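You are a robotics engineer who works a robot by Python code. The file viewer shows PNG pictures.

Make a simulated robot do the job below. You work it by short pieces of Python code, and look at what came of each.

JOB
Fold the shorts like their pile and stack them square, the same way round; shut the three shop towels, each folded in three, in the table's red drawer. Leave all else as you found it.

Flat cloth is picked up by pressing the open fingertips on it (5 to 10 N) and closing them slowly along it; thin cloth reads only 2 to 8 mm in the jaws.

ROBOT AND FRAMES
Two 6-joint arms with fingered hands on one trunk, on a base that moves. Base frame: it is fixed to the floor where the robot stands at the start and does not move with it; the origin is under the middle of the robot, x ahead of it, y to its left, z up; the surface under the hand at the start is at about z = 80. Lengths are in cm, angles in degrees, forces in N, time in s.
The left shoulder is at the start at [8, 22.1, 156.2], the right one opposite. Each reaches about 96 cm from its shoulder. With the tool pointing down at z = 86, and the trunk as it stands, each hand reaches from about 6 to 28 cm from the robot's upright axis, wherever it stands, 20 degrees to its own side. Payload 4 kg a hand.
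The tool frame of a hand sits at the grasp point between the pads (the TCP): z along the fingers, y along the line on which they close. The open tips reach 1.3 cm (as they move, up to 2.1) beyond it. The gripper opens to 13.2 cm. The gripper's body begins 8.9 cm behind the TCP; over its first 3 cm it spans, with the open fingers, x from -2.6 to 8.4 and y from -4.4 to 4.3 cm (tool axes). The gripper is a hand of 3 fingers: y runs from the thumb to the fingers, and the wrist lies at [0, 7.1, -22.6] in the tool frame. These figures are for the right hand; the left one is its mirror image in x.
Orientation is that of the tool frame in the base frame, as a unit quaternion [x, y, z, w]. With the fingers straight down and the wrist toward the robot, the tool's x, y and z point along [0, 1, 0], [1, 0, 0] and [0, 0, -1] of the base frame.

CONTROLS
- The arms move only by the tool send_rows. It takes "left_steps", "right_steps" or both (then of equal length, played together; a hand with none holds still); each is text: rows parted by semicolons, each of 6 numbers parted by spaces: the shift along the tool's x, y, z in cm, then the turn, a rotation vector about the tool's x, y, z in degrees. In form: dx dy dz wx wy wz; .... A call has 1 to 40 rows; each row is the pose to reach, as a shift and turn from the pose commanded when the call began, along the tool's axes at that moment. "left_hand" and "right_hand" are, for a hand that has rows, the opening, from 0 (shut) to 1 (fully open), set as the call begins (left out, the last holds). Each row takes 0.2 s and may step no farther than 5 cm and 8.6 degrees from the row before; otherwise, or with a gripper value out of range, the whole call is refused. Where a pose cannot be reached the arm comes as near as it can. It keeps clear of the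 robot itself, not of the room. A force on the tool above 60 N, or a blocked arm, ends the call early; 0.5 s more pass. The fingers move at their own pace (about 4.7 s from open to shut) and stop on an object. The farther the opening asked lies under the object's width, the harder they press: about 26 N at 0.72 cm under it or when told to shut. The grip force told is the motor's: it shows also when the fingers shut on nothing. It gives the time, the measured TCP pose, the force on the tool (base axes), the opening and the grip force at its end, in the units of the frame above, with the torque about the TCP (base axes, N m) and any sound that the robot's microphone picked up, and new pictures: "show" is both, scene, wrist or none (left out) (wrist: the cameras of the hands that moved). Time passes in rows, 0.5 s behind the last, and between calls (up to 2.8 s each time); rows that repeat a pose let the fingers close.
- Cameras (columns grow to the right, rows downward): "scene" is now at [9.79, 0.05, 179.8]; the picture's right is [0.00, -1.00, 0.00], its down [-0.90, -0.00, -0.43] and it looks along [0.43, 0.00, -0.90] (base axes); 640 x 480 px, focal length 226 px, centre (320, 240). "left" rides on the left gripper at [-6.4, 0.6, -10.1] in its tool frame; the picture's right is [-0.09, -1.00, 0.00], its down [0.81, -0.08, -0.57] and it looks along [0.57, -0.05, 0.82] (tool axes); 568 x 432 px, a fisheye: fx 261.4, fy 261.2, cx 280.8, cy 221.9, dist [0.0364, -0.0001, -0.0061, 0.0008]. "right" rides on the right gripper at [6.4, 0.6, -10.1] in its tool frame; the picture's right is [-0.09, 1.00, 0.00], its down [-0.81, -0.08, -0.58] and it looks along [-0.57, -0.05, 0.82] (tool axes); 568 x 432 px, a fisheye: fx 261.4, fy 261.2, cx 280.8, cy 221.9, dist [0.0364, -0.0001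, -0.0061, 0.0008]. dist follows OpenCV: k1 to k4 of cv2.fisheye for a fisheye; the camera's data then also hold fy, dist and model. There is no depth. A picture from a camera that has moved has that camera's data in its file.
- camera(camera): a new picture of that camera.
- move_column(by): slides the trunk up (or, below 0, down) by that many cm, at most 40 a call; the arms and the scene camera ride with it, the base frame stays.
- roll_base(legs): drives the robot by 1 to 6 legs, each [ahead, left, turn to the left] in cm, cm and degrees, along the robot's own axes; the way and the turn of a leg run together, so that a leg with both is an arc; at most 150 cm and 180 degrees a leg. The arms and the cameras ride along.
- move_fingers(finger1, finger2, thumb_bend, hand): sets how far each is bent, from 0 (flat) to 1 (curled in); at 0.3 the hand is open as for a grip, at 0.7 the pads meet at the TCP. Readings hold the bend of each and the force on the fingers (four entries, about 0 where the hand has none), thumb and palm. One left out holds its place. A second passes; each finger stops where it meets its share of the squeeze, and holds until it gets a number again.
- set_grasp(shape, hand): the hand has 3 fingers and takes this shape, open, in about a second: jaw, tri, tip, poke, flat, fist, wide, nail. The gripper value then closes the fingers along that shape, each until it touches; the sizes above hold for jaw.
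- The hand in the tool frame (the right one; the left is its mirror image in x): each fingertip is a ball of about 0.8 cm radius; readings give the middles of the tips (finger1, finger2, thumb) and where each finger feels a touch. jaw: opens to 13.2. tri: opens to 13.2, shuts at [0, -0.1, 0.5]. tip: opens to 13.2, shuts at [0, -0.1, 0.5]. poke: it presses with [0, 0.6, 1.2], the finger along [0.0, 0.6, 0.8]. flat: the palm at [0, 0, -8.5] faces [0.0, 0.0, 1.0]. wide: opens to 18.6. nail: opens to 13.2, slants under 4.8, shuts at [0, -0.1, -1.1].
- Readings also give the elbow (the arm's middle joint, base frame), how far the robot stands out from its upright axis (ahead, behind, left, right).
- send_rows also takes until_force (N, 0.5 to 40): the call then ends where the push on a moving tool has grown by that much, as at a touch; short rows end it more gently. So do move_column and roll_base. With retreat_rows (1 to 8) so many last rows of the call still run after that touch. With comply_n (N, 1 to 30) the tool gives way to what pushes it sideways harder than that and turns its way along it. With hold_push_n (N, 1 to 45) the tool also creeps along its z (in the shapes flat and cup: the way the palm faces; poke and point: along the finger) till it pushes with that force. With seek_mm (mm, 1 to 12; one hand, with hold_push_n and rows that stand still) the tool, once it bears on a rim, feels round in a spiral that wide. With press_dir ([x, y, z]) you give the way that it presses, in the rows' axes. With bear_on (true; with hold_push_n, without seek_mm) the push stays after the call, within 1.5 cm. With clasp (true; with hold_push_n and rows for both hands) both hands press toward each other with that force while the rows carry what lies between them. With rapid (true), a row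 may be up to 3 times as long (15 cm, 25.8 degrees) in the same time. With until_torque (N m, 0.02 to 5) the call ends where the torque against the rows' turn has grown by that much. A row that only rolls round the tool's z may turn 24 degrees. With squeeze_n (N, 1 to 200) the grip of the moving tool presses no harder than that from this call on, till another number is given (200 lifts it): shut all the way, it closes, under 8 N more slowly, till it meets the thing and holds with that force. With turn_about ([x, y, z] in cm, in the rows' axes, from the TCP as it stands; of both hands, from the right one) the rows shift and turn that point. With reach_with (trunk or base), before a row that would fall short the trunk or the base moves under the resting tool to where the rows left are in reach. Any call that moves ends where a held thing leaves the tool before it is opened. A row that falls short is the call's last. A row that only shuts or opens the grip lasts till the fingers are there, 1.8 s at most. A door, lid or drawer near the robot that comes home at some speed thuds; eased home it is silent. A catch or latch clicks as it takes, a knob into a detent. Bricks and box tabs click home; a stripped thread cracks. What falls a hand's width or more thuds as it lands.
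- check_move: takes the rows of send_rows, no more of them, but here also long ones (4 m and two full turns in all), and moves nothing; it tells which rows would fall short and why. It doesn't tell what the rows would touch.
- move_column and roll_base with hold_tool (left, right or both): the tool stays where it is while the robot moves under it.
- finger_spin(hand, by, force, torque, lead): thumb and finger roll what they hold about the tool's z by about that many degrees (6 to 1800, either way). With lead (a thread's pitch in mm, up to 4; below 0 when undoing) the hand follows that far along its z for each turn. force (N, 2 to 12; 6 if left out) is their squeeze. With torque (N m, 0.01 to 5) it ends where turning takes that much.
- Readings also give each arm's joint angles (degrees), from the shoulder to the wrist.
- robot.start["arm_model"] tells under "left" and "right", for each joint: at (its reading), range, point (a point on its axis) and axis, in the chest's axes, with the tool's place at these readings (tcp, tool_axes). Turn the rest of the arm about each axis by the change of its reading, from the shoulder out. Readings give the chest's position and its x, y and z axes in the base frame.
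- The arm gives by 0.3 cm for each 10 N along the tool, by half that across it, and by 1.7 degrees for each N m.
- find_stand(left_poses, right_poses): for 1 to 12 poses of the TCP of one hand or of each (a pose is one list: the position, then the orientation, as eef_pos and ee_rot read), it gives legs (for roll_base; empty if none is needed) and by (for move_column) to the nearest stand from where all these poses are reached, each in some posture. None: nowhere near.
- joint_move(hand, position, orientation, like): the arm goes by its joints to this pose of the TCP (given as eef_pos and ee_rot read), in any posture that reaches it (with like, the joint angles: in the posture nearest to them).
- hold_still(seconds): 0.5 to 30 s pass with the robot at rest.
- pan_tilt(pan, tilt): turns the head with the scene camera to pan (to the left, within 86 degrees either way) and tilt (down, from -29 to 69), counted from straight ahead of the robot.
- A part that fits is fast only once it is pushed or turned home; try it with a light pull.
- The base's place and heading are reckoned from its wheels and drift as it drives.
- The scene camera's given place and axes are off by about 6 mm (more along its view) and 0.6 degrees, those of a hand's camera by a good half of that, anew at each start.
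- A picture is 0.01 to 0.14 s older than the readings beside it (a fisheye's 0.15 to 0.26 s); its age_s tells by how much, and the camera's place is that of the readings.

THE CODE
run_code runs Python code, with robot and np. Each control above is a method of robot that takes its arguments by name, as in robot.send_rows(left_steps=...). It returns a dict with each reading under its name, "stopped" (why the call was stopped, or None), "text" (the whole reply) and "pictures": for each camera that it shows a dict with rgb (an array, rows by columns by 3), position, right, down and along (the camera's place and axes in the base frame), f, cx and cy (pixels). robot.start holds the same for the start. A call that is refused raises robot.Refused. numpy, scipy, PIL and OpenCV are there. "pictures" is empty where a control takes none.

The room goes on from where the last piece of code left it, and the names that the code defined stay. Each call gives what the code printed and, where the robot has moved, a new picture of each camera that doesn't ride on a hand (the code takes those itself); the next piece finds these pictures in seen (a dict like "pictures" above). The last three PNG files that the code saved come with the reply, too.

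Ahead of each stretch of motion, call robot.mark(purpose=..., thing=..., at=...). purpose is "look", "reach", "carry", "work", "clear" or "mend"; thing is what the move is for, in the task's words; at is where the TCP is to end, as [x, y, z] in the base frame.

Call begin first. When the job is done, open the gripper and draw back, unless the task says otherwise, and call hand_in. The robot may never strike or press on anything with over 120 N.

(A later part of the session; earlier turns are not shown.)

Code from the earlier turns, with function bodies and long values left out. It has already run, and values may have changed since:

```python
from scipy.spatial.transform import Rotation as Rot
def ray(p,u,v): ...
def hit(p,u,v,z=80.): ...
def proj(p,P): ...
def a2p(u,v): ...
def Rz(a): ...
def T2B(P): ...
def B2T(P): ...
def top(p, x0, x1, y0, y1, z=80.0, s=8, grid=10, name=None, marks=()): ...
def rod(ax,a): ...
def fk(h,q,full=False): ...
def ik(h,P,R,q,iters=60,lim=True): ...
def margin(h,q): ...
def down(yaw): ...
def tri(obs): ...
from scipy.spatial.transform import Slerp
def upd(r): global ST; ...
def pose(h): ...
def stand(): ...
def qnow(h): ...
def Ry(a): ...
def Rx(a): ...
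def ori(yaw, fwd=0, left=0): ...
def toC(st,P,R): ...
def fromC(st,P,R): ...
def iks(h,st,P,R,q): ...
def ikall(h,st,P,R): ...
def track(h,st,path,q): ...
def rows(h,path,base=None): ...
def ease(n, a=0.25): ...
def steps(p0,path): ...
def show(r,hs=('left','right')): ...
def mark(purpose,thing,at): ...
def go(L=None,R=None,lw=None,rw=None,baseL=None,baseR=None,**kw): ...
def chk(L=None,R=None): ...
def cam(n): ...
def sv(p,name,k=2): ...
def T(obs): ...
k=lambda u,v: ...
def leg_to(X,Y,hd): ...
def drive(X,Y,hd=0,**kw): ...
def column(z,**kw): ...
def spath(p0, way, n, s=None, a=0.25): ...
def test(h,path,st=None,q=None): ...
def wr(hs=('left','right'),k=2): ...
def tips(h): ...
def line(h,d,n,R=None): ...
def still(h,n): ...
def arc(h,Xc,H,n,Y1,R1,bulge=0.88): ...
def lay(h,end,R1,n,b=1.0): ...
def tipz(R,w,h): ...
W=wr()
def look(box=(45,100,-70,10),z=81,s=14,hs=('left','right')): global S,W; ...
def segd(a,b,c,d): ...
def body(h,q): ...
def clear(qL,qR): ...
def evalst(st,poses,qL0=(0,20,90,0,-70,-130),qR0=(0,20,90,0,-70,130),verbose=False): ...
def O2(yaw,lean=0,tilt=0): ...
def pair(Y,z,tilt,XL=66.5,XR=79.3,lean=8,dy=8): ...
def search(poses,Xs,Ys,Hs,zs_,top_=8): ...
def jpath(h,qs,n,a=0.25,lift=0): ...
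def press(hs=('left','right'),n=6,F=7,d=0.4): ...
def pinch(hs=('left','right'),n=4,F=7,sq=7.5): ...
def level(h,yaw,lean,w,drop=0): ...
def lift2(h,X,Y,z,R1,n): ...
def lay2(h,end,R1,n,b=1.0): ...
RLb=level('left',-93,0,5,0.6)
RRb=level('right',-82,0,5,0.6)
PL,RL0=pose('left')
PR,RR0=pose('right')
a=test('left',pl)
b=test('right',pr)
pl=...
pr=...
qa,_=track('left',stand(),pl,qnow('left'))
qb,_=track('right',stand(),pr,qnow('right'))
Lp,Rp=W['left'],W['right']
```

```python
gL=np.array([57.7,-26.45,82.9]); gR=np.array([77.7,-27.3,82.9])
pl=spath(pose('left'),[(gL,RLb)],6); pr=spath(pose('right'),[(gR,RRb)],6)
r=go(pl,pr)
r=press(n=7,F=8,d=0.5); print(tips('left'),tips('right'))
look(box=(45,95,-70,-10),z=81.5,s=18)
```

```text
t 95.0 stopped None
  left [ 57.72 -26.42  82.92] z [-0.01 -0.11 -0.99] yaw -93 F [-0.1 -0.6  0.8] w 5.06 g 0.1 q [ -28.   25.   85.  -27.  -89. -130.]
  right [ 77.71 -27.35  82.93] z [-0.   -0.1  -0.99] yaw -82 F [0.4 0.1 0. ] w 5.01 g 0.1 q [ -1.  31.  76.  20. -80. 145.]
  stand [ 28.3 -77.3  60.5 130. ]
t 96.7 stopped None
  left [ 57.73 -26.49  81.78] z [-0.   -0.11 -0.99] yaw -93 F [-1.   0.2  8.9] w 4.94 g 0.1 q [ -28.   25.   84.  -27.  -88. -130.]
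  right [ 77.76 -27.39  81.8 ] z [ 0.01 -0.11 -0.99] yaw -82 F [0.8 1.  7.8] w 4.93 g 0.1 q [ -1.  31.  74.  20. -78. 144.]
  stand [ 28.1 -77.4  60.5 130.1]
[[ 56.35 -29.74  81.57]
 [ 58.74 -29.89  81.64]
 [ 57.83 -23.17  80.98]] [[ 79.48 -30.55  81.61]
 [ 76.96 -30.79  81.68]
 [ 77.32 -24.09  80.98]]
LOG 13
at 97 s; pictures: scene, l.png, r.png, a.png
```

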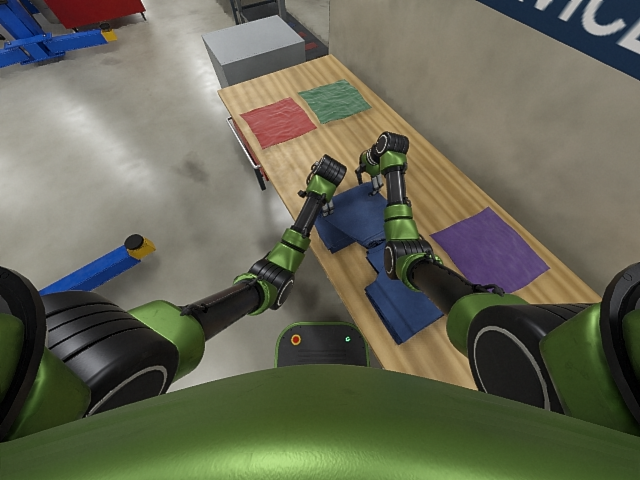

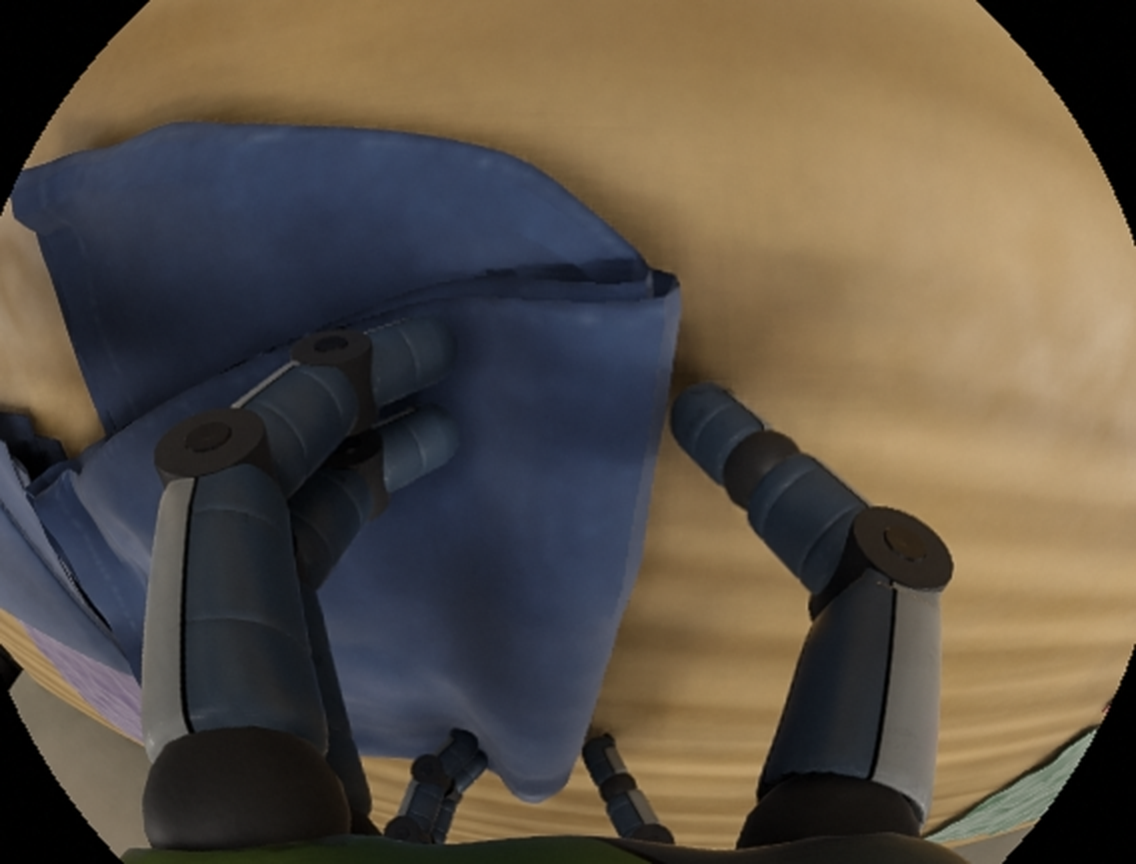

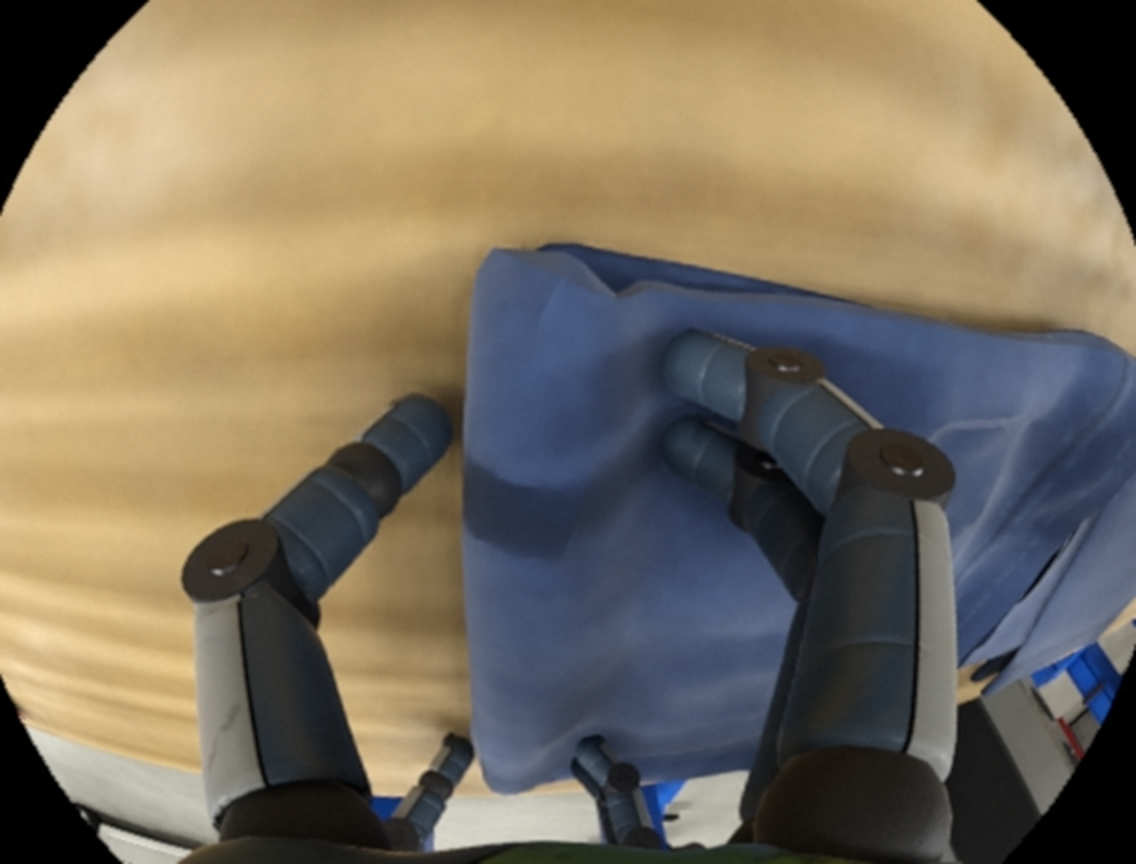

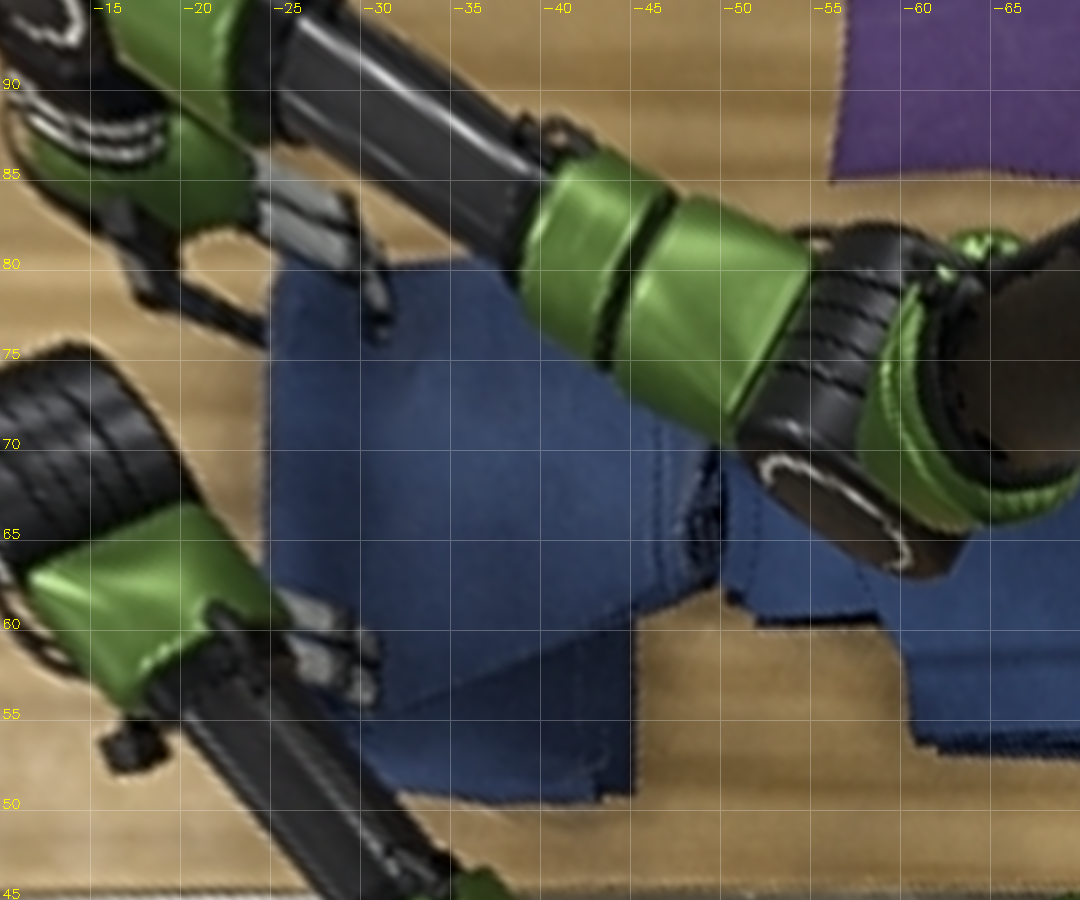

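```python
def sweep(h,dist,n,dz=-0.05):
    P,R=pose(h); d=R[:,1].copy(); d[2]=0; d/=np.linalg.norm(d)
    return [(P+d*dist*min(1,i/n)+[0,0,dz],R) for i in range(1,n+3)]
mark('carry','shorts',[78,-76,84])
r=go(sweep('left',1.9,9),sweep('right',1.9,9),0,0,hold_push_n=8,squeeze_n=14)
print(tips('left'),tips('right'))
look(box=(45,95,-70,-10),z=81.5,s=18)
```

```text
t 99.6 stopped None
  left [ 57.69 -28.42  82.01] z [ 0.01 -0.1  -0.99] yaw -93 F [1.3 1.2 7.6] w 1.54 g 13.9 q [ -30.   23.   87.  -27.  -89. -129.]
  right [ 78.02 -29.3   82.04] z [ 0.01 -0.1  -0.99] yaw -82 F [-0.1 -0.6  9.3] w 1.78 g 3.6 q [  1.  28.  79.  21. -80. 143.]
  stand [ 28.1 -77.5  60.4 130.1]
[[ 56.48 -29.73  81.69]
 [ 58.79 -29.89  81.64]
 [ 57.84 -26.44  81.35]] [[ 79.33 -30.07  81.47]
 [ 76.91 -30.51  81.57]
 [ 77.62 -26.66  81.31]]
LOG 14
at 100 s; pictures: scene, l.png, r.png, a.png
```

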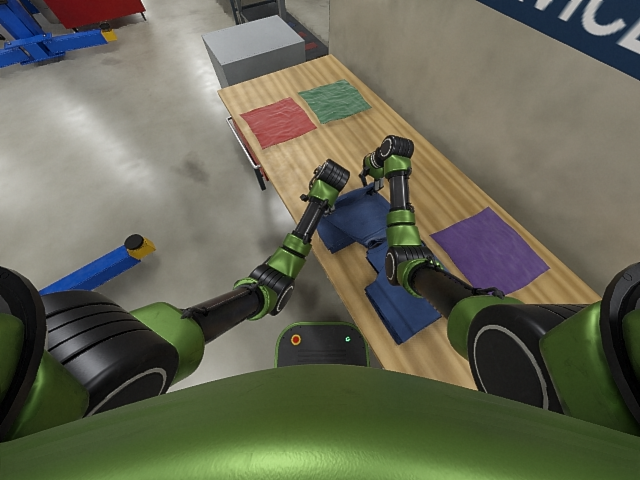

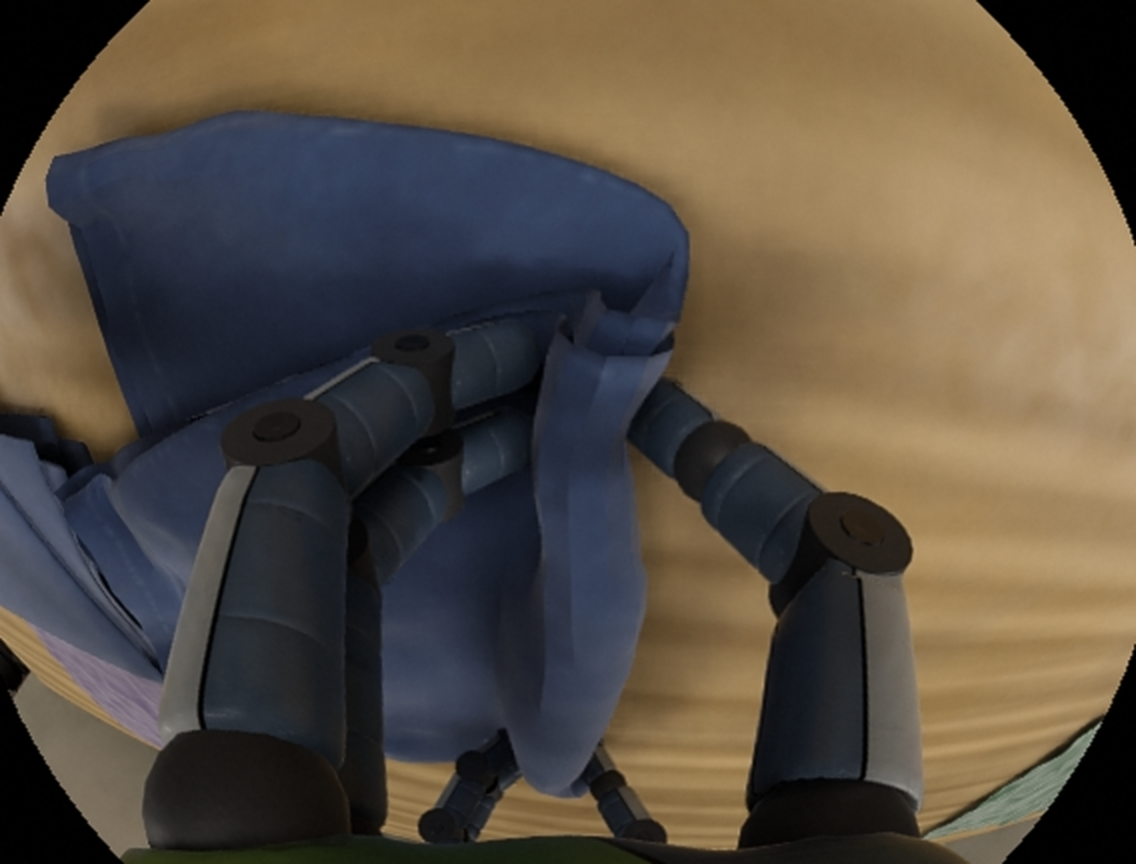

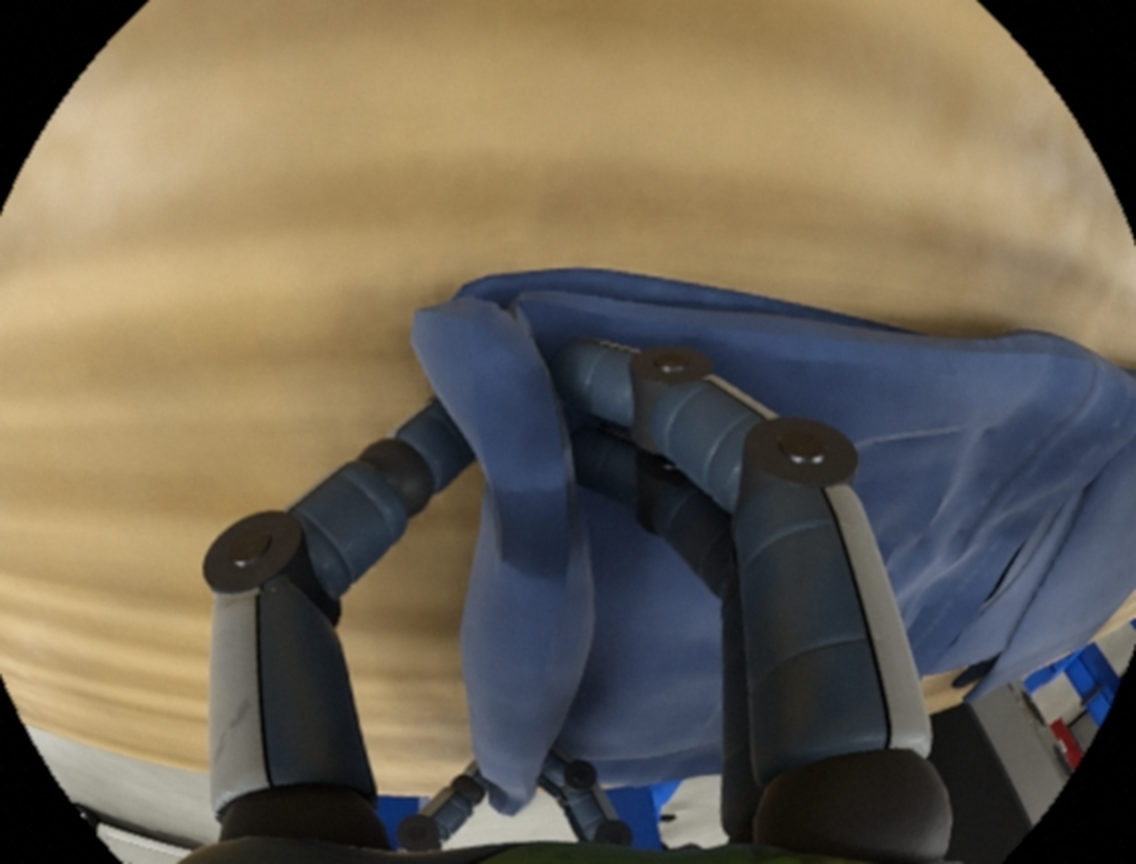

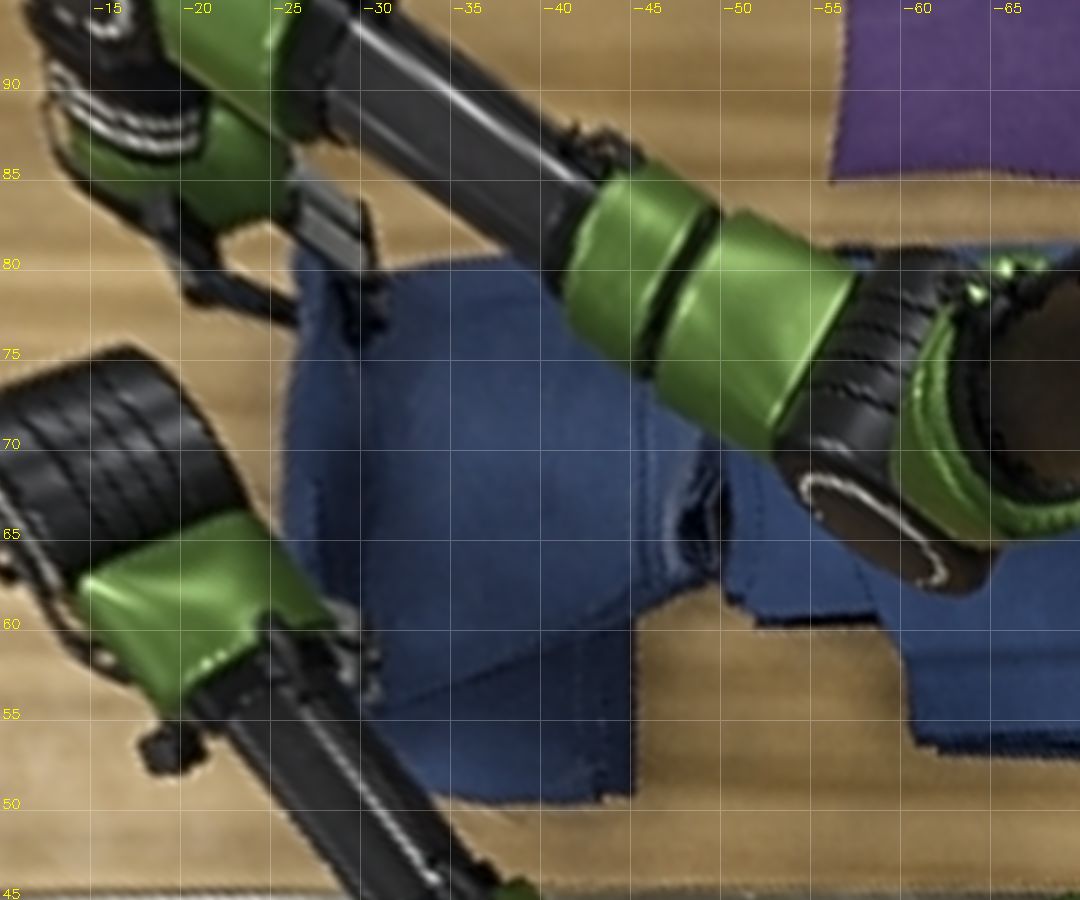

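```python
def pairP(X,z,tilt=0,YL=-55.7,YR=-76.05):
    return ((np.array([X,YL,z]),ori(-181,tilt)),(np.array([X+0.4,YR,z]),ori(-170,tilt)))
poses=[pairP(51,109,10),pairP(64,97,3),pairP(76.7,84,-6),pairP(80,84,-6)]
res=[]
for X in (16,22,28):
  for Y in (-35,-45,-55,-65):
    for H in (0,15,30,45,60):
      for z in (140,146,152):
        m,c=evalst([X,Y,H,z],poses,qL0=(0,0,90,0,-70,-150),qR0=(0,0,90,0,-70,150))
        if m>0: res.append((round(m),round(float(c),1),X,Y,H,z))
res.sort(key=lambda r:-min(r[0],r[1]*3)); print(res[:20])
```

```text
[]
at 100 s; pictures: none, as the robot has not moved
```

```python
for st_ in ([22,-45,15,146],[16,-35,0,146],[16,-30,-15,146]):
    print(st_)
    for pp in poses:
        print('  L',ikall('left',st_,*pp[0]),' R',ikall('right',st_,*pp[1]))
```

```text
[22, -45, 15, 146]
  L [array([ -79.,    9.,  123.,  -44., -101., -138.])]  R []
  L [array([ -62.,   15.,   96.,  -30.,  -79., -137.])]  R [array([ 47., -18., 131.,  27., -79., 141.])]
  L [array([ -50.,   40.,   35.,  -24.,  -49., -134.])]  R [array([ 34.,   2.,  92.,  18., -65., 148.])]
  L []  R [array([ 33.,   7.,  86.,  18., -63., 149.])]
[16, -35, 0, 146]
  L [array([ -69.,   20.,  108.,  -46., -100., -132.])]  R [array([  50.,   -6.,  142.,   41., -100.,  140.])]
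  L [array([ -53.,   25.,   80.,  -33.,  -78., -129.])]  R [array([ 32.,   3., 111.,  27., -80., 142.])]
  L []  R [array([ 22.,  24.,  61.,  22., -58., 141.])]
  L []  R [array([ 21.,  31.,  51.,  22., -54., 141.])]
[16, -30, -15, 146]
  L [array([ -61.,   21.,  107.,  -50., -104., -128.])]  R [array([ 31.,   3., 131.,  39., -98., 142.])]
  L [array([ -44.,   23.,   83.,  -36.,  -82., -125.])]  R [array([ 17.,  13.,  98.,  27., -78., 140.])]
  L []  R [array([  9.,  43.,  29.,  26., -46., 133.])]
  L []  R []
at 100 s; pictures: none, as the robot has not moved
```

```python
poses=[pairP(52,108,15),pairP(64,97,5),pairP(76.7,84,-4),pairP(79.5,84,-4)]
res=[]
for X in (10,14,18,22):
  for Y in (-50,-56,-62,-68):
    for H in (-10,0,10,20,30):
      for z in (134,138,142,146):
        m,c=evalst([X,Y,H,z],poses,qL0=(-20,0,110,-20,-80,-150),qR0=(10,0,110,10,-80,150))
        if m>0: res.append((round(m),round(float(c),1),X,Y,H,z))
res.sort(key=lambda r:-min(r[0],r[1]*3)); print(res[:20])
if res: evalst(list(res[0][2:]),poses,qL0=(-20,0,110,-20,-80,-150),qR0=(10,0,110,10,-80,150),verbose=True)
```

```text
[(4, 8.3, 10, -50, -10, 142), (2, 8.4, 14, -50, -10, 146), (1, 8.1, 10, -50, -10, 138)]
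[ -45.    3.  135.  -42.  -97. -147.] [ -1.  -4. 143.  14. -86. 166.] m 4 c 8.3
[ -28.   10.  108.  -25.  -81. -148.] [ -4.  10. 109.  11. -75. 165.] m 7 c 8.3
[ -18.   30.   59.  -18.  -57. -148.] [ -6.  34.  52.  11. -51. 162.] m 10 c 8.3
[ -16.   36.   49.  -18.  -53. -148.] [ -6.  42.  38.  12. -46. 160.] m 12 c 8.3
at 100 s; pictures: none, as the robot has not moved
```

```python
def pairP(X,z,tilt=0,YL=-55.7,YR=-76.05):
    return ((np.array([X,YL,z]),ori(-180,tilt)),(np.array([X+0.4,YR,z]),ori(-166,tilt)))
poses=[pairP(53,107.5,6),pairP(64,97,3),pairP(76.7,84,-2),pairP(79.5,84,-2)]
res=[]
for X in (8,11,14,17,20):
  for Y in (-46,-51,-56,-61):
    for H in (-20,-10,0,10):
      for z in (140,143,146,149):
        m,c=evalst([X,Y,H,z],poses,qL0=(-20,0,110,-20,-80,-150),qR0=(10,0,110,10,-80,150))
        if m>0: res.append((round(m),round(float(c),1),X,Y,H,z))
res.sort(key=lambda r:-min(r[0],r[1]*3)); print(res[:20])
if res: evalst(list(res[0][2:]),poses,qL0=(-20,0,110,-20,-80,-150),qR0=(10,0,110,10,-80,150),verbose=True)
```

```text
[(11, 9.1, 14, -46, -10, 149), (10, 8.6, 8, -46, -10, 140), (10, 8.7, 11, -46, -10, 143), (10, 8.8, 14, -51, -10, 149), (9, 9.1, 17, -46, -20, 146), (8, 8.6, 11, -46, -10, 140), (8, 8.9, 11, -46, -10, 146), (8, 8.7, 11, -51, -10, 146), (8, 8.9, 14, -46, -10, 146), (8, 8.9, 17, -51, -20, 149), (8, 9.3, 20, -46, -20, 149), (7, 8.6, 11, -51, -10, 143), (7, 8.8, 14, -46, -20, 143), (7, 8.7, 14, -51, -10, 146), (7, 9.2, 17, -46, -10, 149), (6, 8.8, 14, -46, -10, 143), (6, 9.2, 17, -46, -20, 149), (6, 8.9, 20, -51, -20, 149), (5, 8.4, 8, -51, -10, 140), (5, 8.4, 8, -51, 0, 140)]
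[ -49.    3.  124.  -38.  -97. -136.] [  8.  -8. 136.  21. -86. 154.] m 11 c 9.1
[ -35.    8.  100.  -30.  -76. -136.] [  3.   3. 105.  18. -70. 153.] m 19 c 9.1
[ -24.   29.   48.  -28.  -47. -133.] [ -1.  29.  48.  21. -44. 146.] m 26 c 9.4
[ -22.   36.   36.  -29.  -42. -131.] [ -1.  37.  34.  23. -38. 143.] m 14 c 9.5
at 100 s; pictures: none, as the robot has not moved
```

```python
PL,RL0=pose('left'); PR,RR0=pose('right')
pl=spath(pose('left'),[(PL+[0,-0.1,0.5],RL0),(PL+[0,-1.5,4],RL0),(PL+[0,-7,11],O2(-93,0,3))],11,s=[0,0.15,0.5,1])
pr=spath(pose('right'),[(PR+[0,-0.1,0.5],RR0),(PR+[0,-1.5,4],RR0),(PR+[0,-7,11],O2(-82,0,3))],11,s=[0,0.15,0.5,1])
test('left',pl); test('right',pr)
r=go(pl,pr,0,0,squeeze_n=20)
look(box=(45,95,-70,-10),z=81.5,s=18)
```

```text
left err 0.02 margin 11 |j5|min 89 dq 3 end [ -40.   23.  105.  -40. -104. -132.] steps [2.2 2.2]
right err 0.00 margin 20 |j5|min 80 dq 5 end [  7.  22. 107.  29. -95. 146.] steps [2.2 2.2]
t 103.1 stopped None
  left [ 57.76 -35.36  92.59] z [-0.01  0.05 -1.  ] yaw -93 F [ 1.5  0.  -0.2] w 1.33 g 19.9 q [ -41.   23.  105.  -40. -104. -132.]
  right [ 78.06 -36.28  92.5 ] z [-0.01  0.05 -1.  ] yaw -82 F [-1.3 -0.4 -0.9] w 1.41 g 19.8 q [  7.  21. 107.  29. -95. 146.]
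  stand [ 28.3 -77.4  60.5 130. ]
LOG 15
at 103 s; pictures: scene, l.png, r.png, a.png
```

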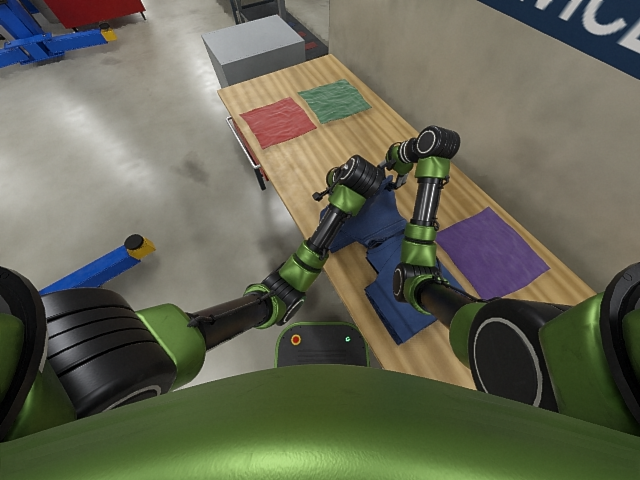

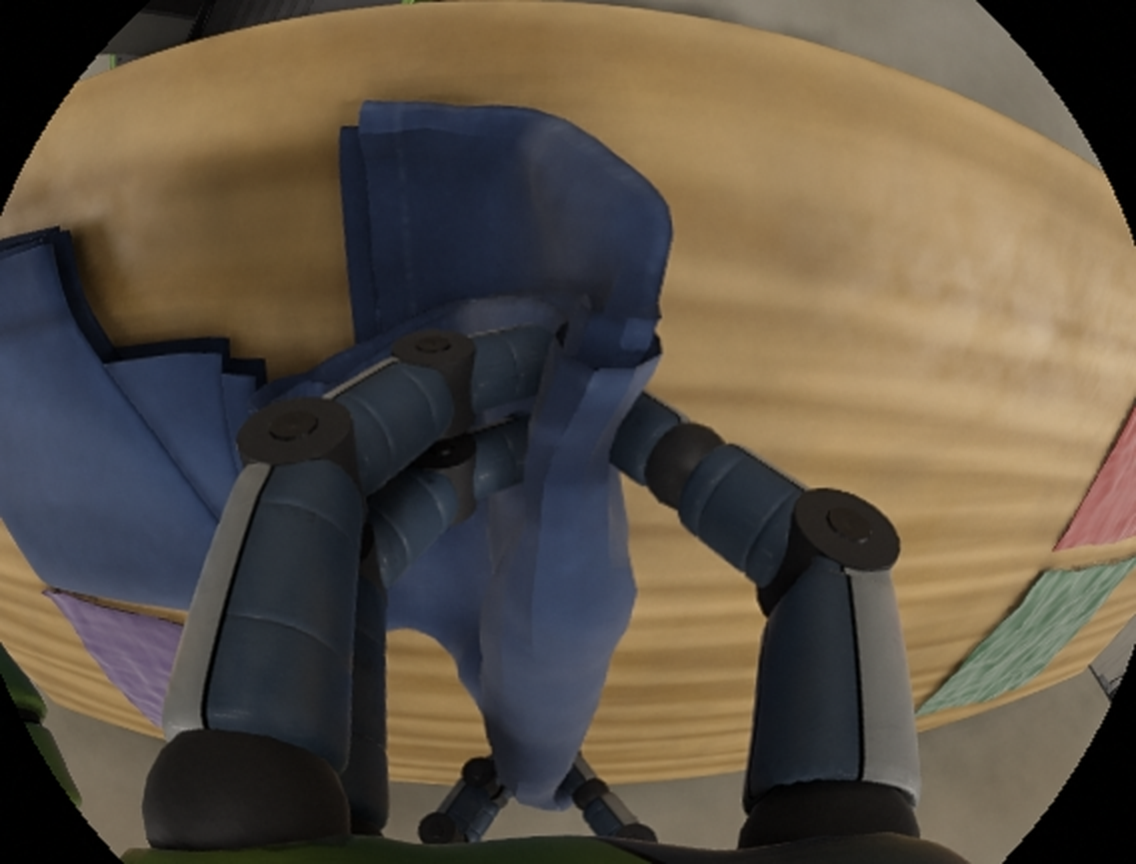

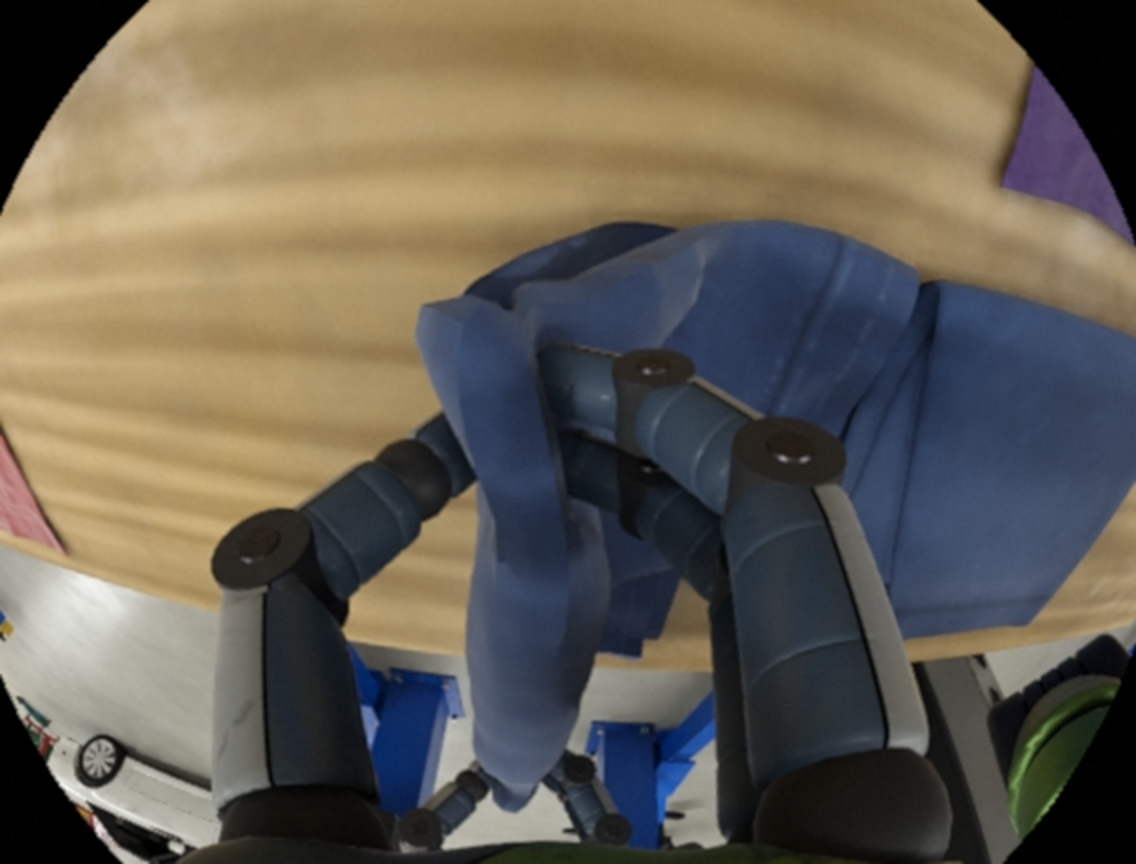

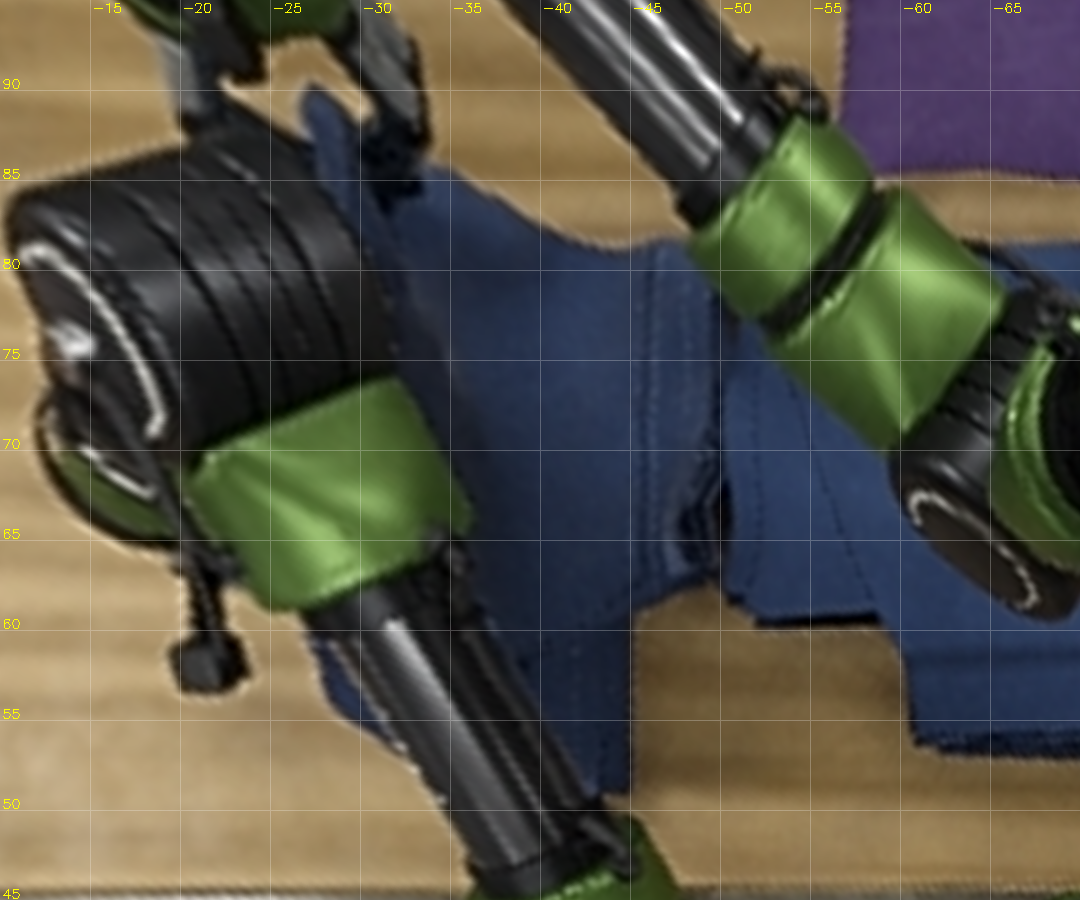

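```python
print(stand().round(1),pose('left')[0].round(1),pose('right')[0].round(1))
mark('carry','shorts',[77,-76,84])
r=column(147)
ST2=[14,-47,-10,147]
tg=pairP(53.5,109.5,6)
st=stand()
tL=fromC(st,*toC(ST2,*tg[0])); tR=fromC(st,*toC(ST2,*tg[1])); print(tL[0].round(1),tR[0].round(1))
# keep the distance between the hands while they turn about their middle
def duo(tL,tR,n,a=0.3):
    (PL,RL0),(PR,RR0)=pose('left'),pose('right')
    c0=(PL+PR)/2; c1=(tL[0]+tR[0])/2; d0=PR-PL; d1=tR[0]-tL[0]
    a0=np.arctan2(d0[1],d0[0]); da=(np.arctan2(d1[1],d1[0])-a0+np.pi)%(2*np.pi)-np.pi
    sl=Slerp([0,1],Rot.from_matrix([RL0,tL[1]])); sr=Slerp([0,1],Rot.from_matrix([RR0,tR[1]]))
    L=[];R=[]
    for s in ease(n,a):
        s=min(s,1); c=c0+(c1-c0)*s; l=np.hypot(*d0[:2])*(1-s)+np.hypot(*d1[:2])*s; an=a0+da*s
        d=np.array([l*np.cos(an),l*np.sin(an),d0[2]*(1-s)+d1[2]*s])
        L.append((c-d/2,sl(s).as_matrix())); R.append((c+d/2,sr(s).as_matrix()))
    return L,R
pl,pr=duo(tL,tR,12); test('left',pl); test('right',pr); chk(pl,pr)
look(box=(45,95,-90,-30),z=82.3,s=18)
```

```text
[ 28.3 -77.4  60.5 130. ] [ 57.8 -35.4  92.6] [ 78.1 -36.3  92.5]
t 106.0 stopped None
  left [ 57.75 -35.44 109.4 ] z [-0.01  0.05 -1.  ] yaw -93 F [ 1.1 -0.2 -1. ] w 1.31 g 19.8 q [ -41.   23.  105.  -40. -104. -132.]
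  right [ 77.99 -36.29 109.34] z [-0.    0.05 -1.  ] yaw -82 F [-0.8 -0.1 -2. ] w 1.41 g 19.8 q [  7.  21. 108.  29. -94. 146.]
  stand [ 28.3 -77.4  60.5 147. ]
[ 49.7 -43.1 109.5] [ 69.  -49.5 109.5]
left err 0.02 margin 11 |j5|min 102 dq 3 end [ -47.    6.  129.  -38. -102. -142.] steps [1.3 2. ]
right err 0.01 margin 8 |j5|min 93 dq 4 end [  6.  -4. 139.  20. -93. 159.] steps [1.9 1.7]
every row is in reach
LOG 16
at 107 s; pictures: scene, l.png, r.png, a.png
```

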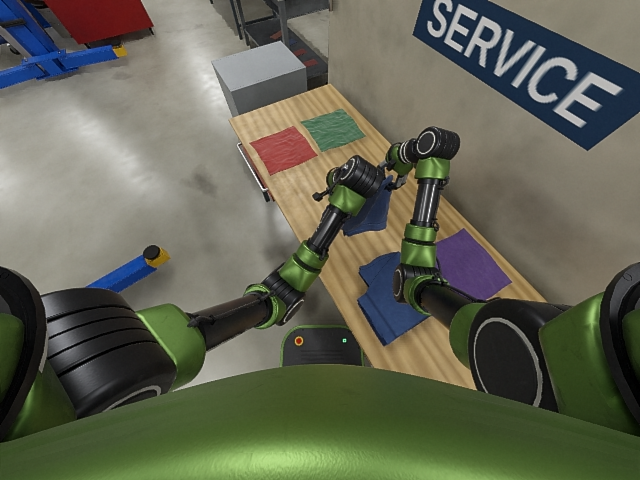

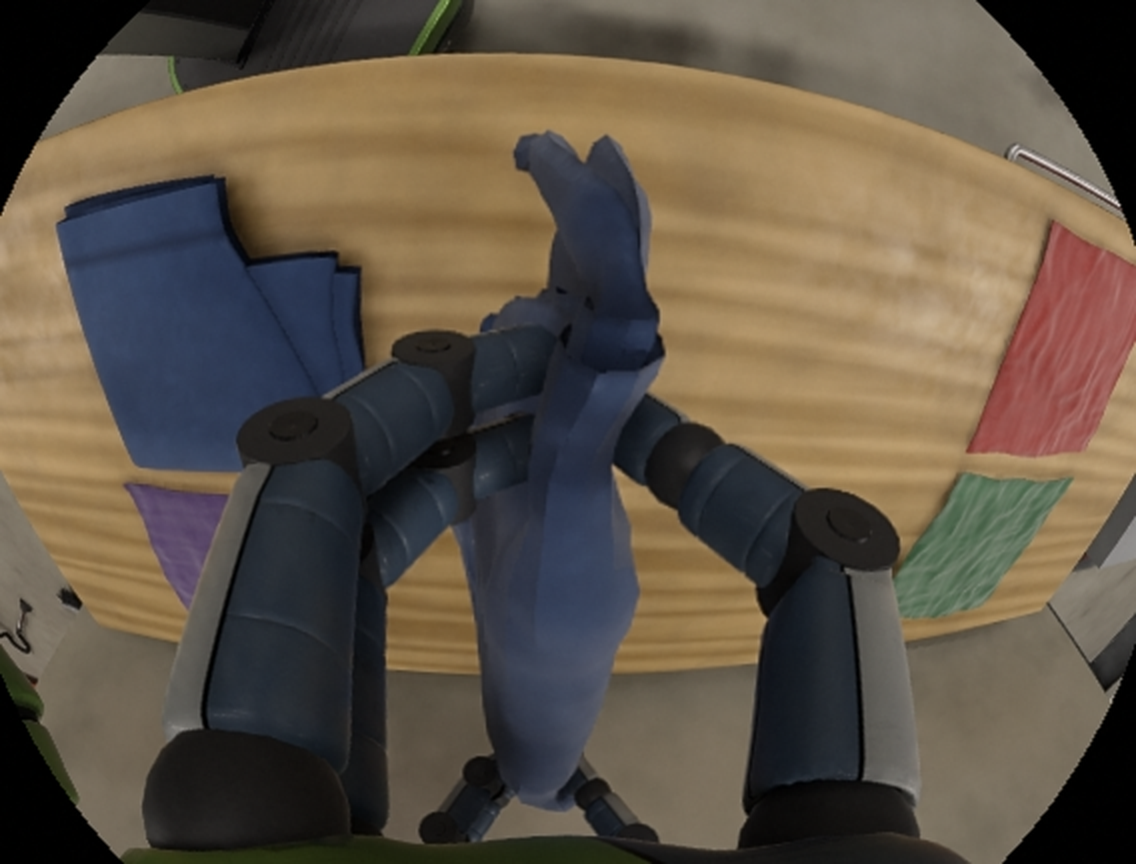

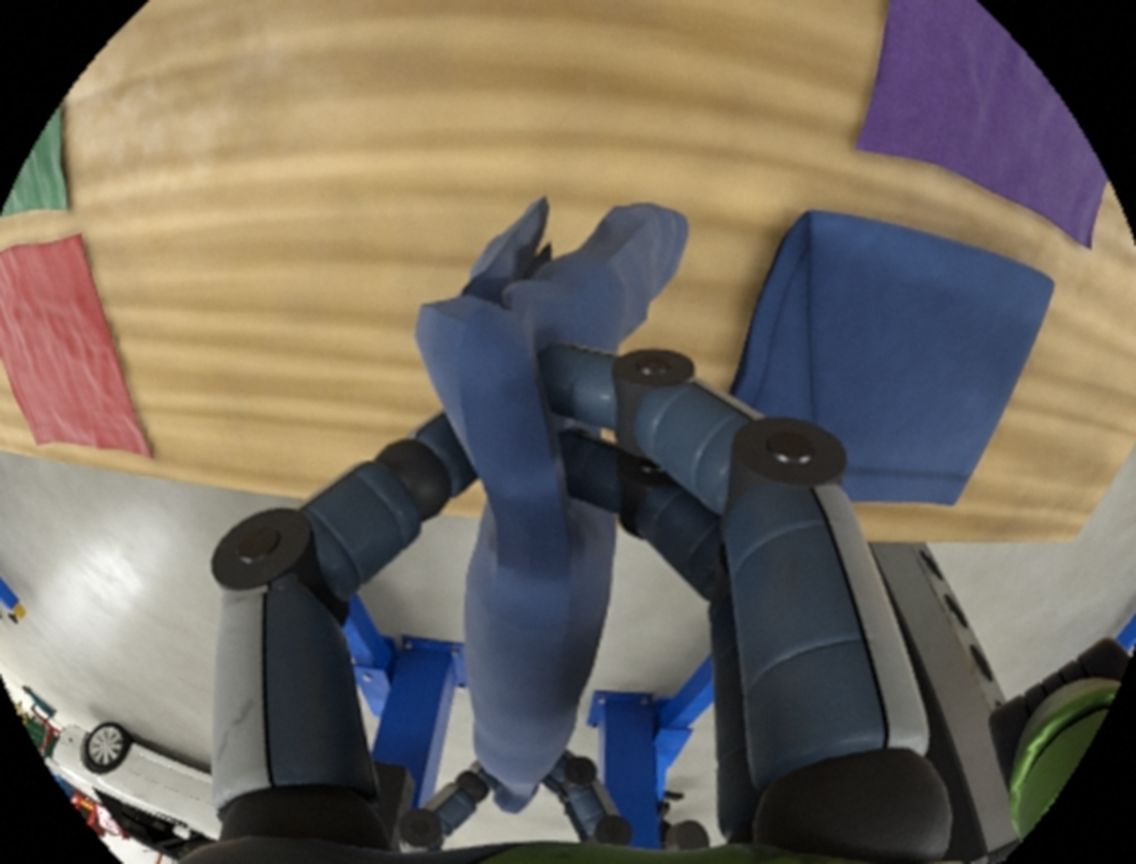

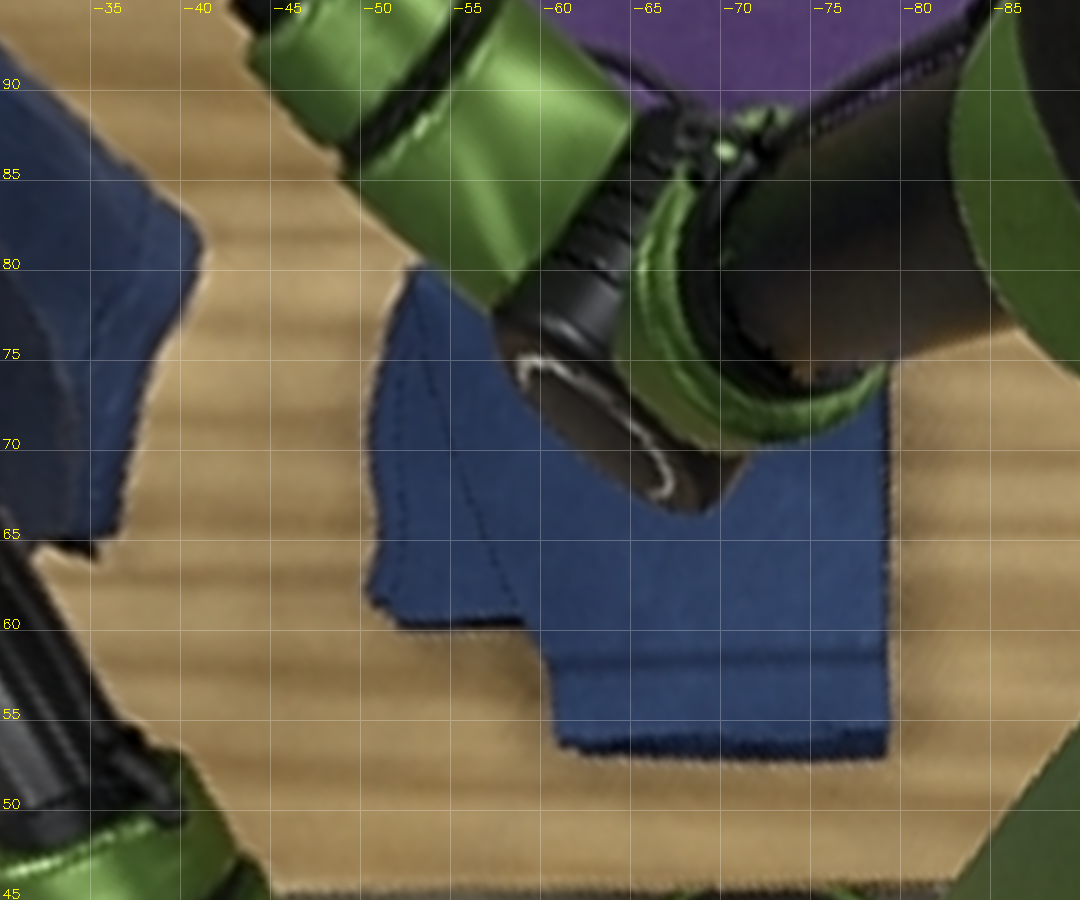

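```python
Lp,Rp=W['left'],W['right']
print('pile far right',T([(Lp,*k(134,466)),(Rp,*k(1054,283))]),'waist right',T([(Lp,*k(57,223)),(Rp,*k(955,504))]))
r=go(pl,pr)
r=drive(14,-47,-10)
look(box=(45,95,-90,-35),z=82.3,s=18)
```

```text
pile far right (array([ 79.8, -77.9,  83.2]), np.float64(0.3)) waist right (array([ 54.2, -78.7,  82.4]), np.float64(0.9))
t 111.7 stopped None
  left [ 49.76 -42.93 109.63] z [ 0.04  0.1  -0.99] yaw -110 F [ 1.6 -0.2 -1. ] w 1.31 g 20.3 q [ -47.    6.  129.  -38. -102. -142.]
  right [ 69.06 -49.49 109.71] z [ 0.03  0.09 -1.  ] yaw -96 F [-1.2  0.5 -1.5] w 1.41 g 19.9 q [  6.  -3. 140.  20. -94. 159.]
  stand [ 28.2 -77.4  60.5 147. ]
leg [0.13, 35.81, -70.46]
t 115.6 stopped None
  left [ 54.48 -58.28 109.62] z [ 0.1  -0.   -0.99] yaw 178 F [ 0.3 -1.  -1. ] w 1.3 g 19.7 q [ -47.    6.  129.  -38. -102. -142.]
  right [ 54.3  -78.66 109.68] z [ 0.1  -0.01 -1.  ] yaw -168 F [-0.2  1.2 -1.3] w 1.34 g 19.7 q [  6.  -3. 140.  20. -94. 159.]
  stand [ 15.1 -48.4 -11.6 147. ]
LOG 17
at 117 s; pictures: scene, l.png, r.png, a.png
```

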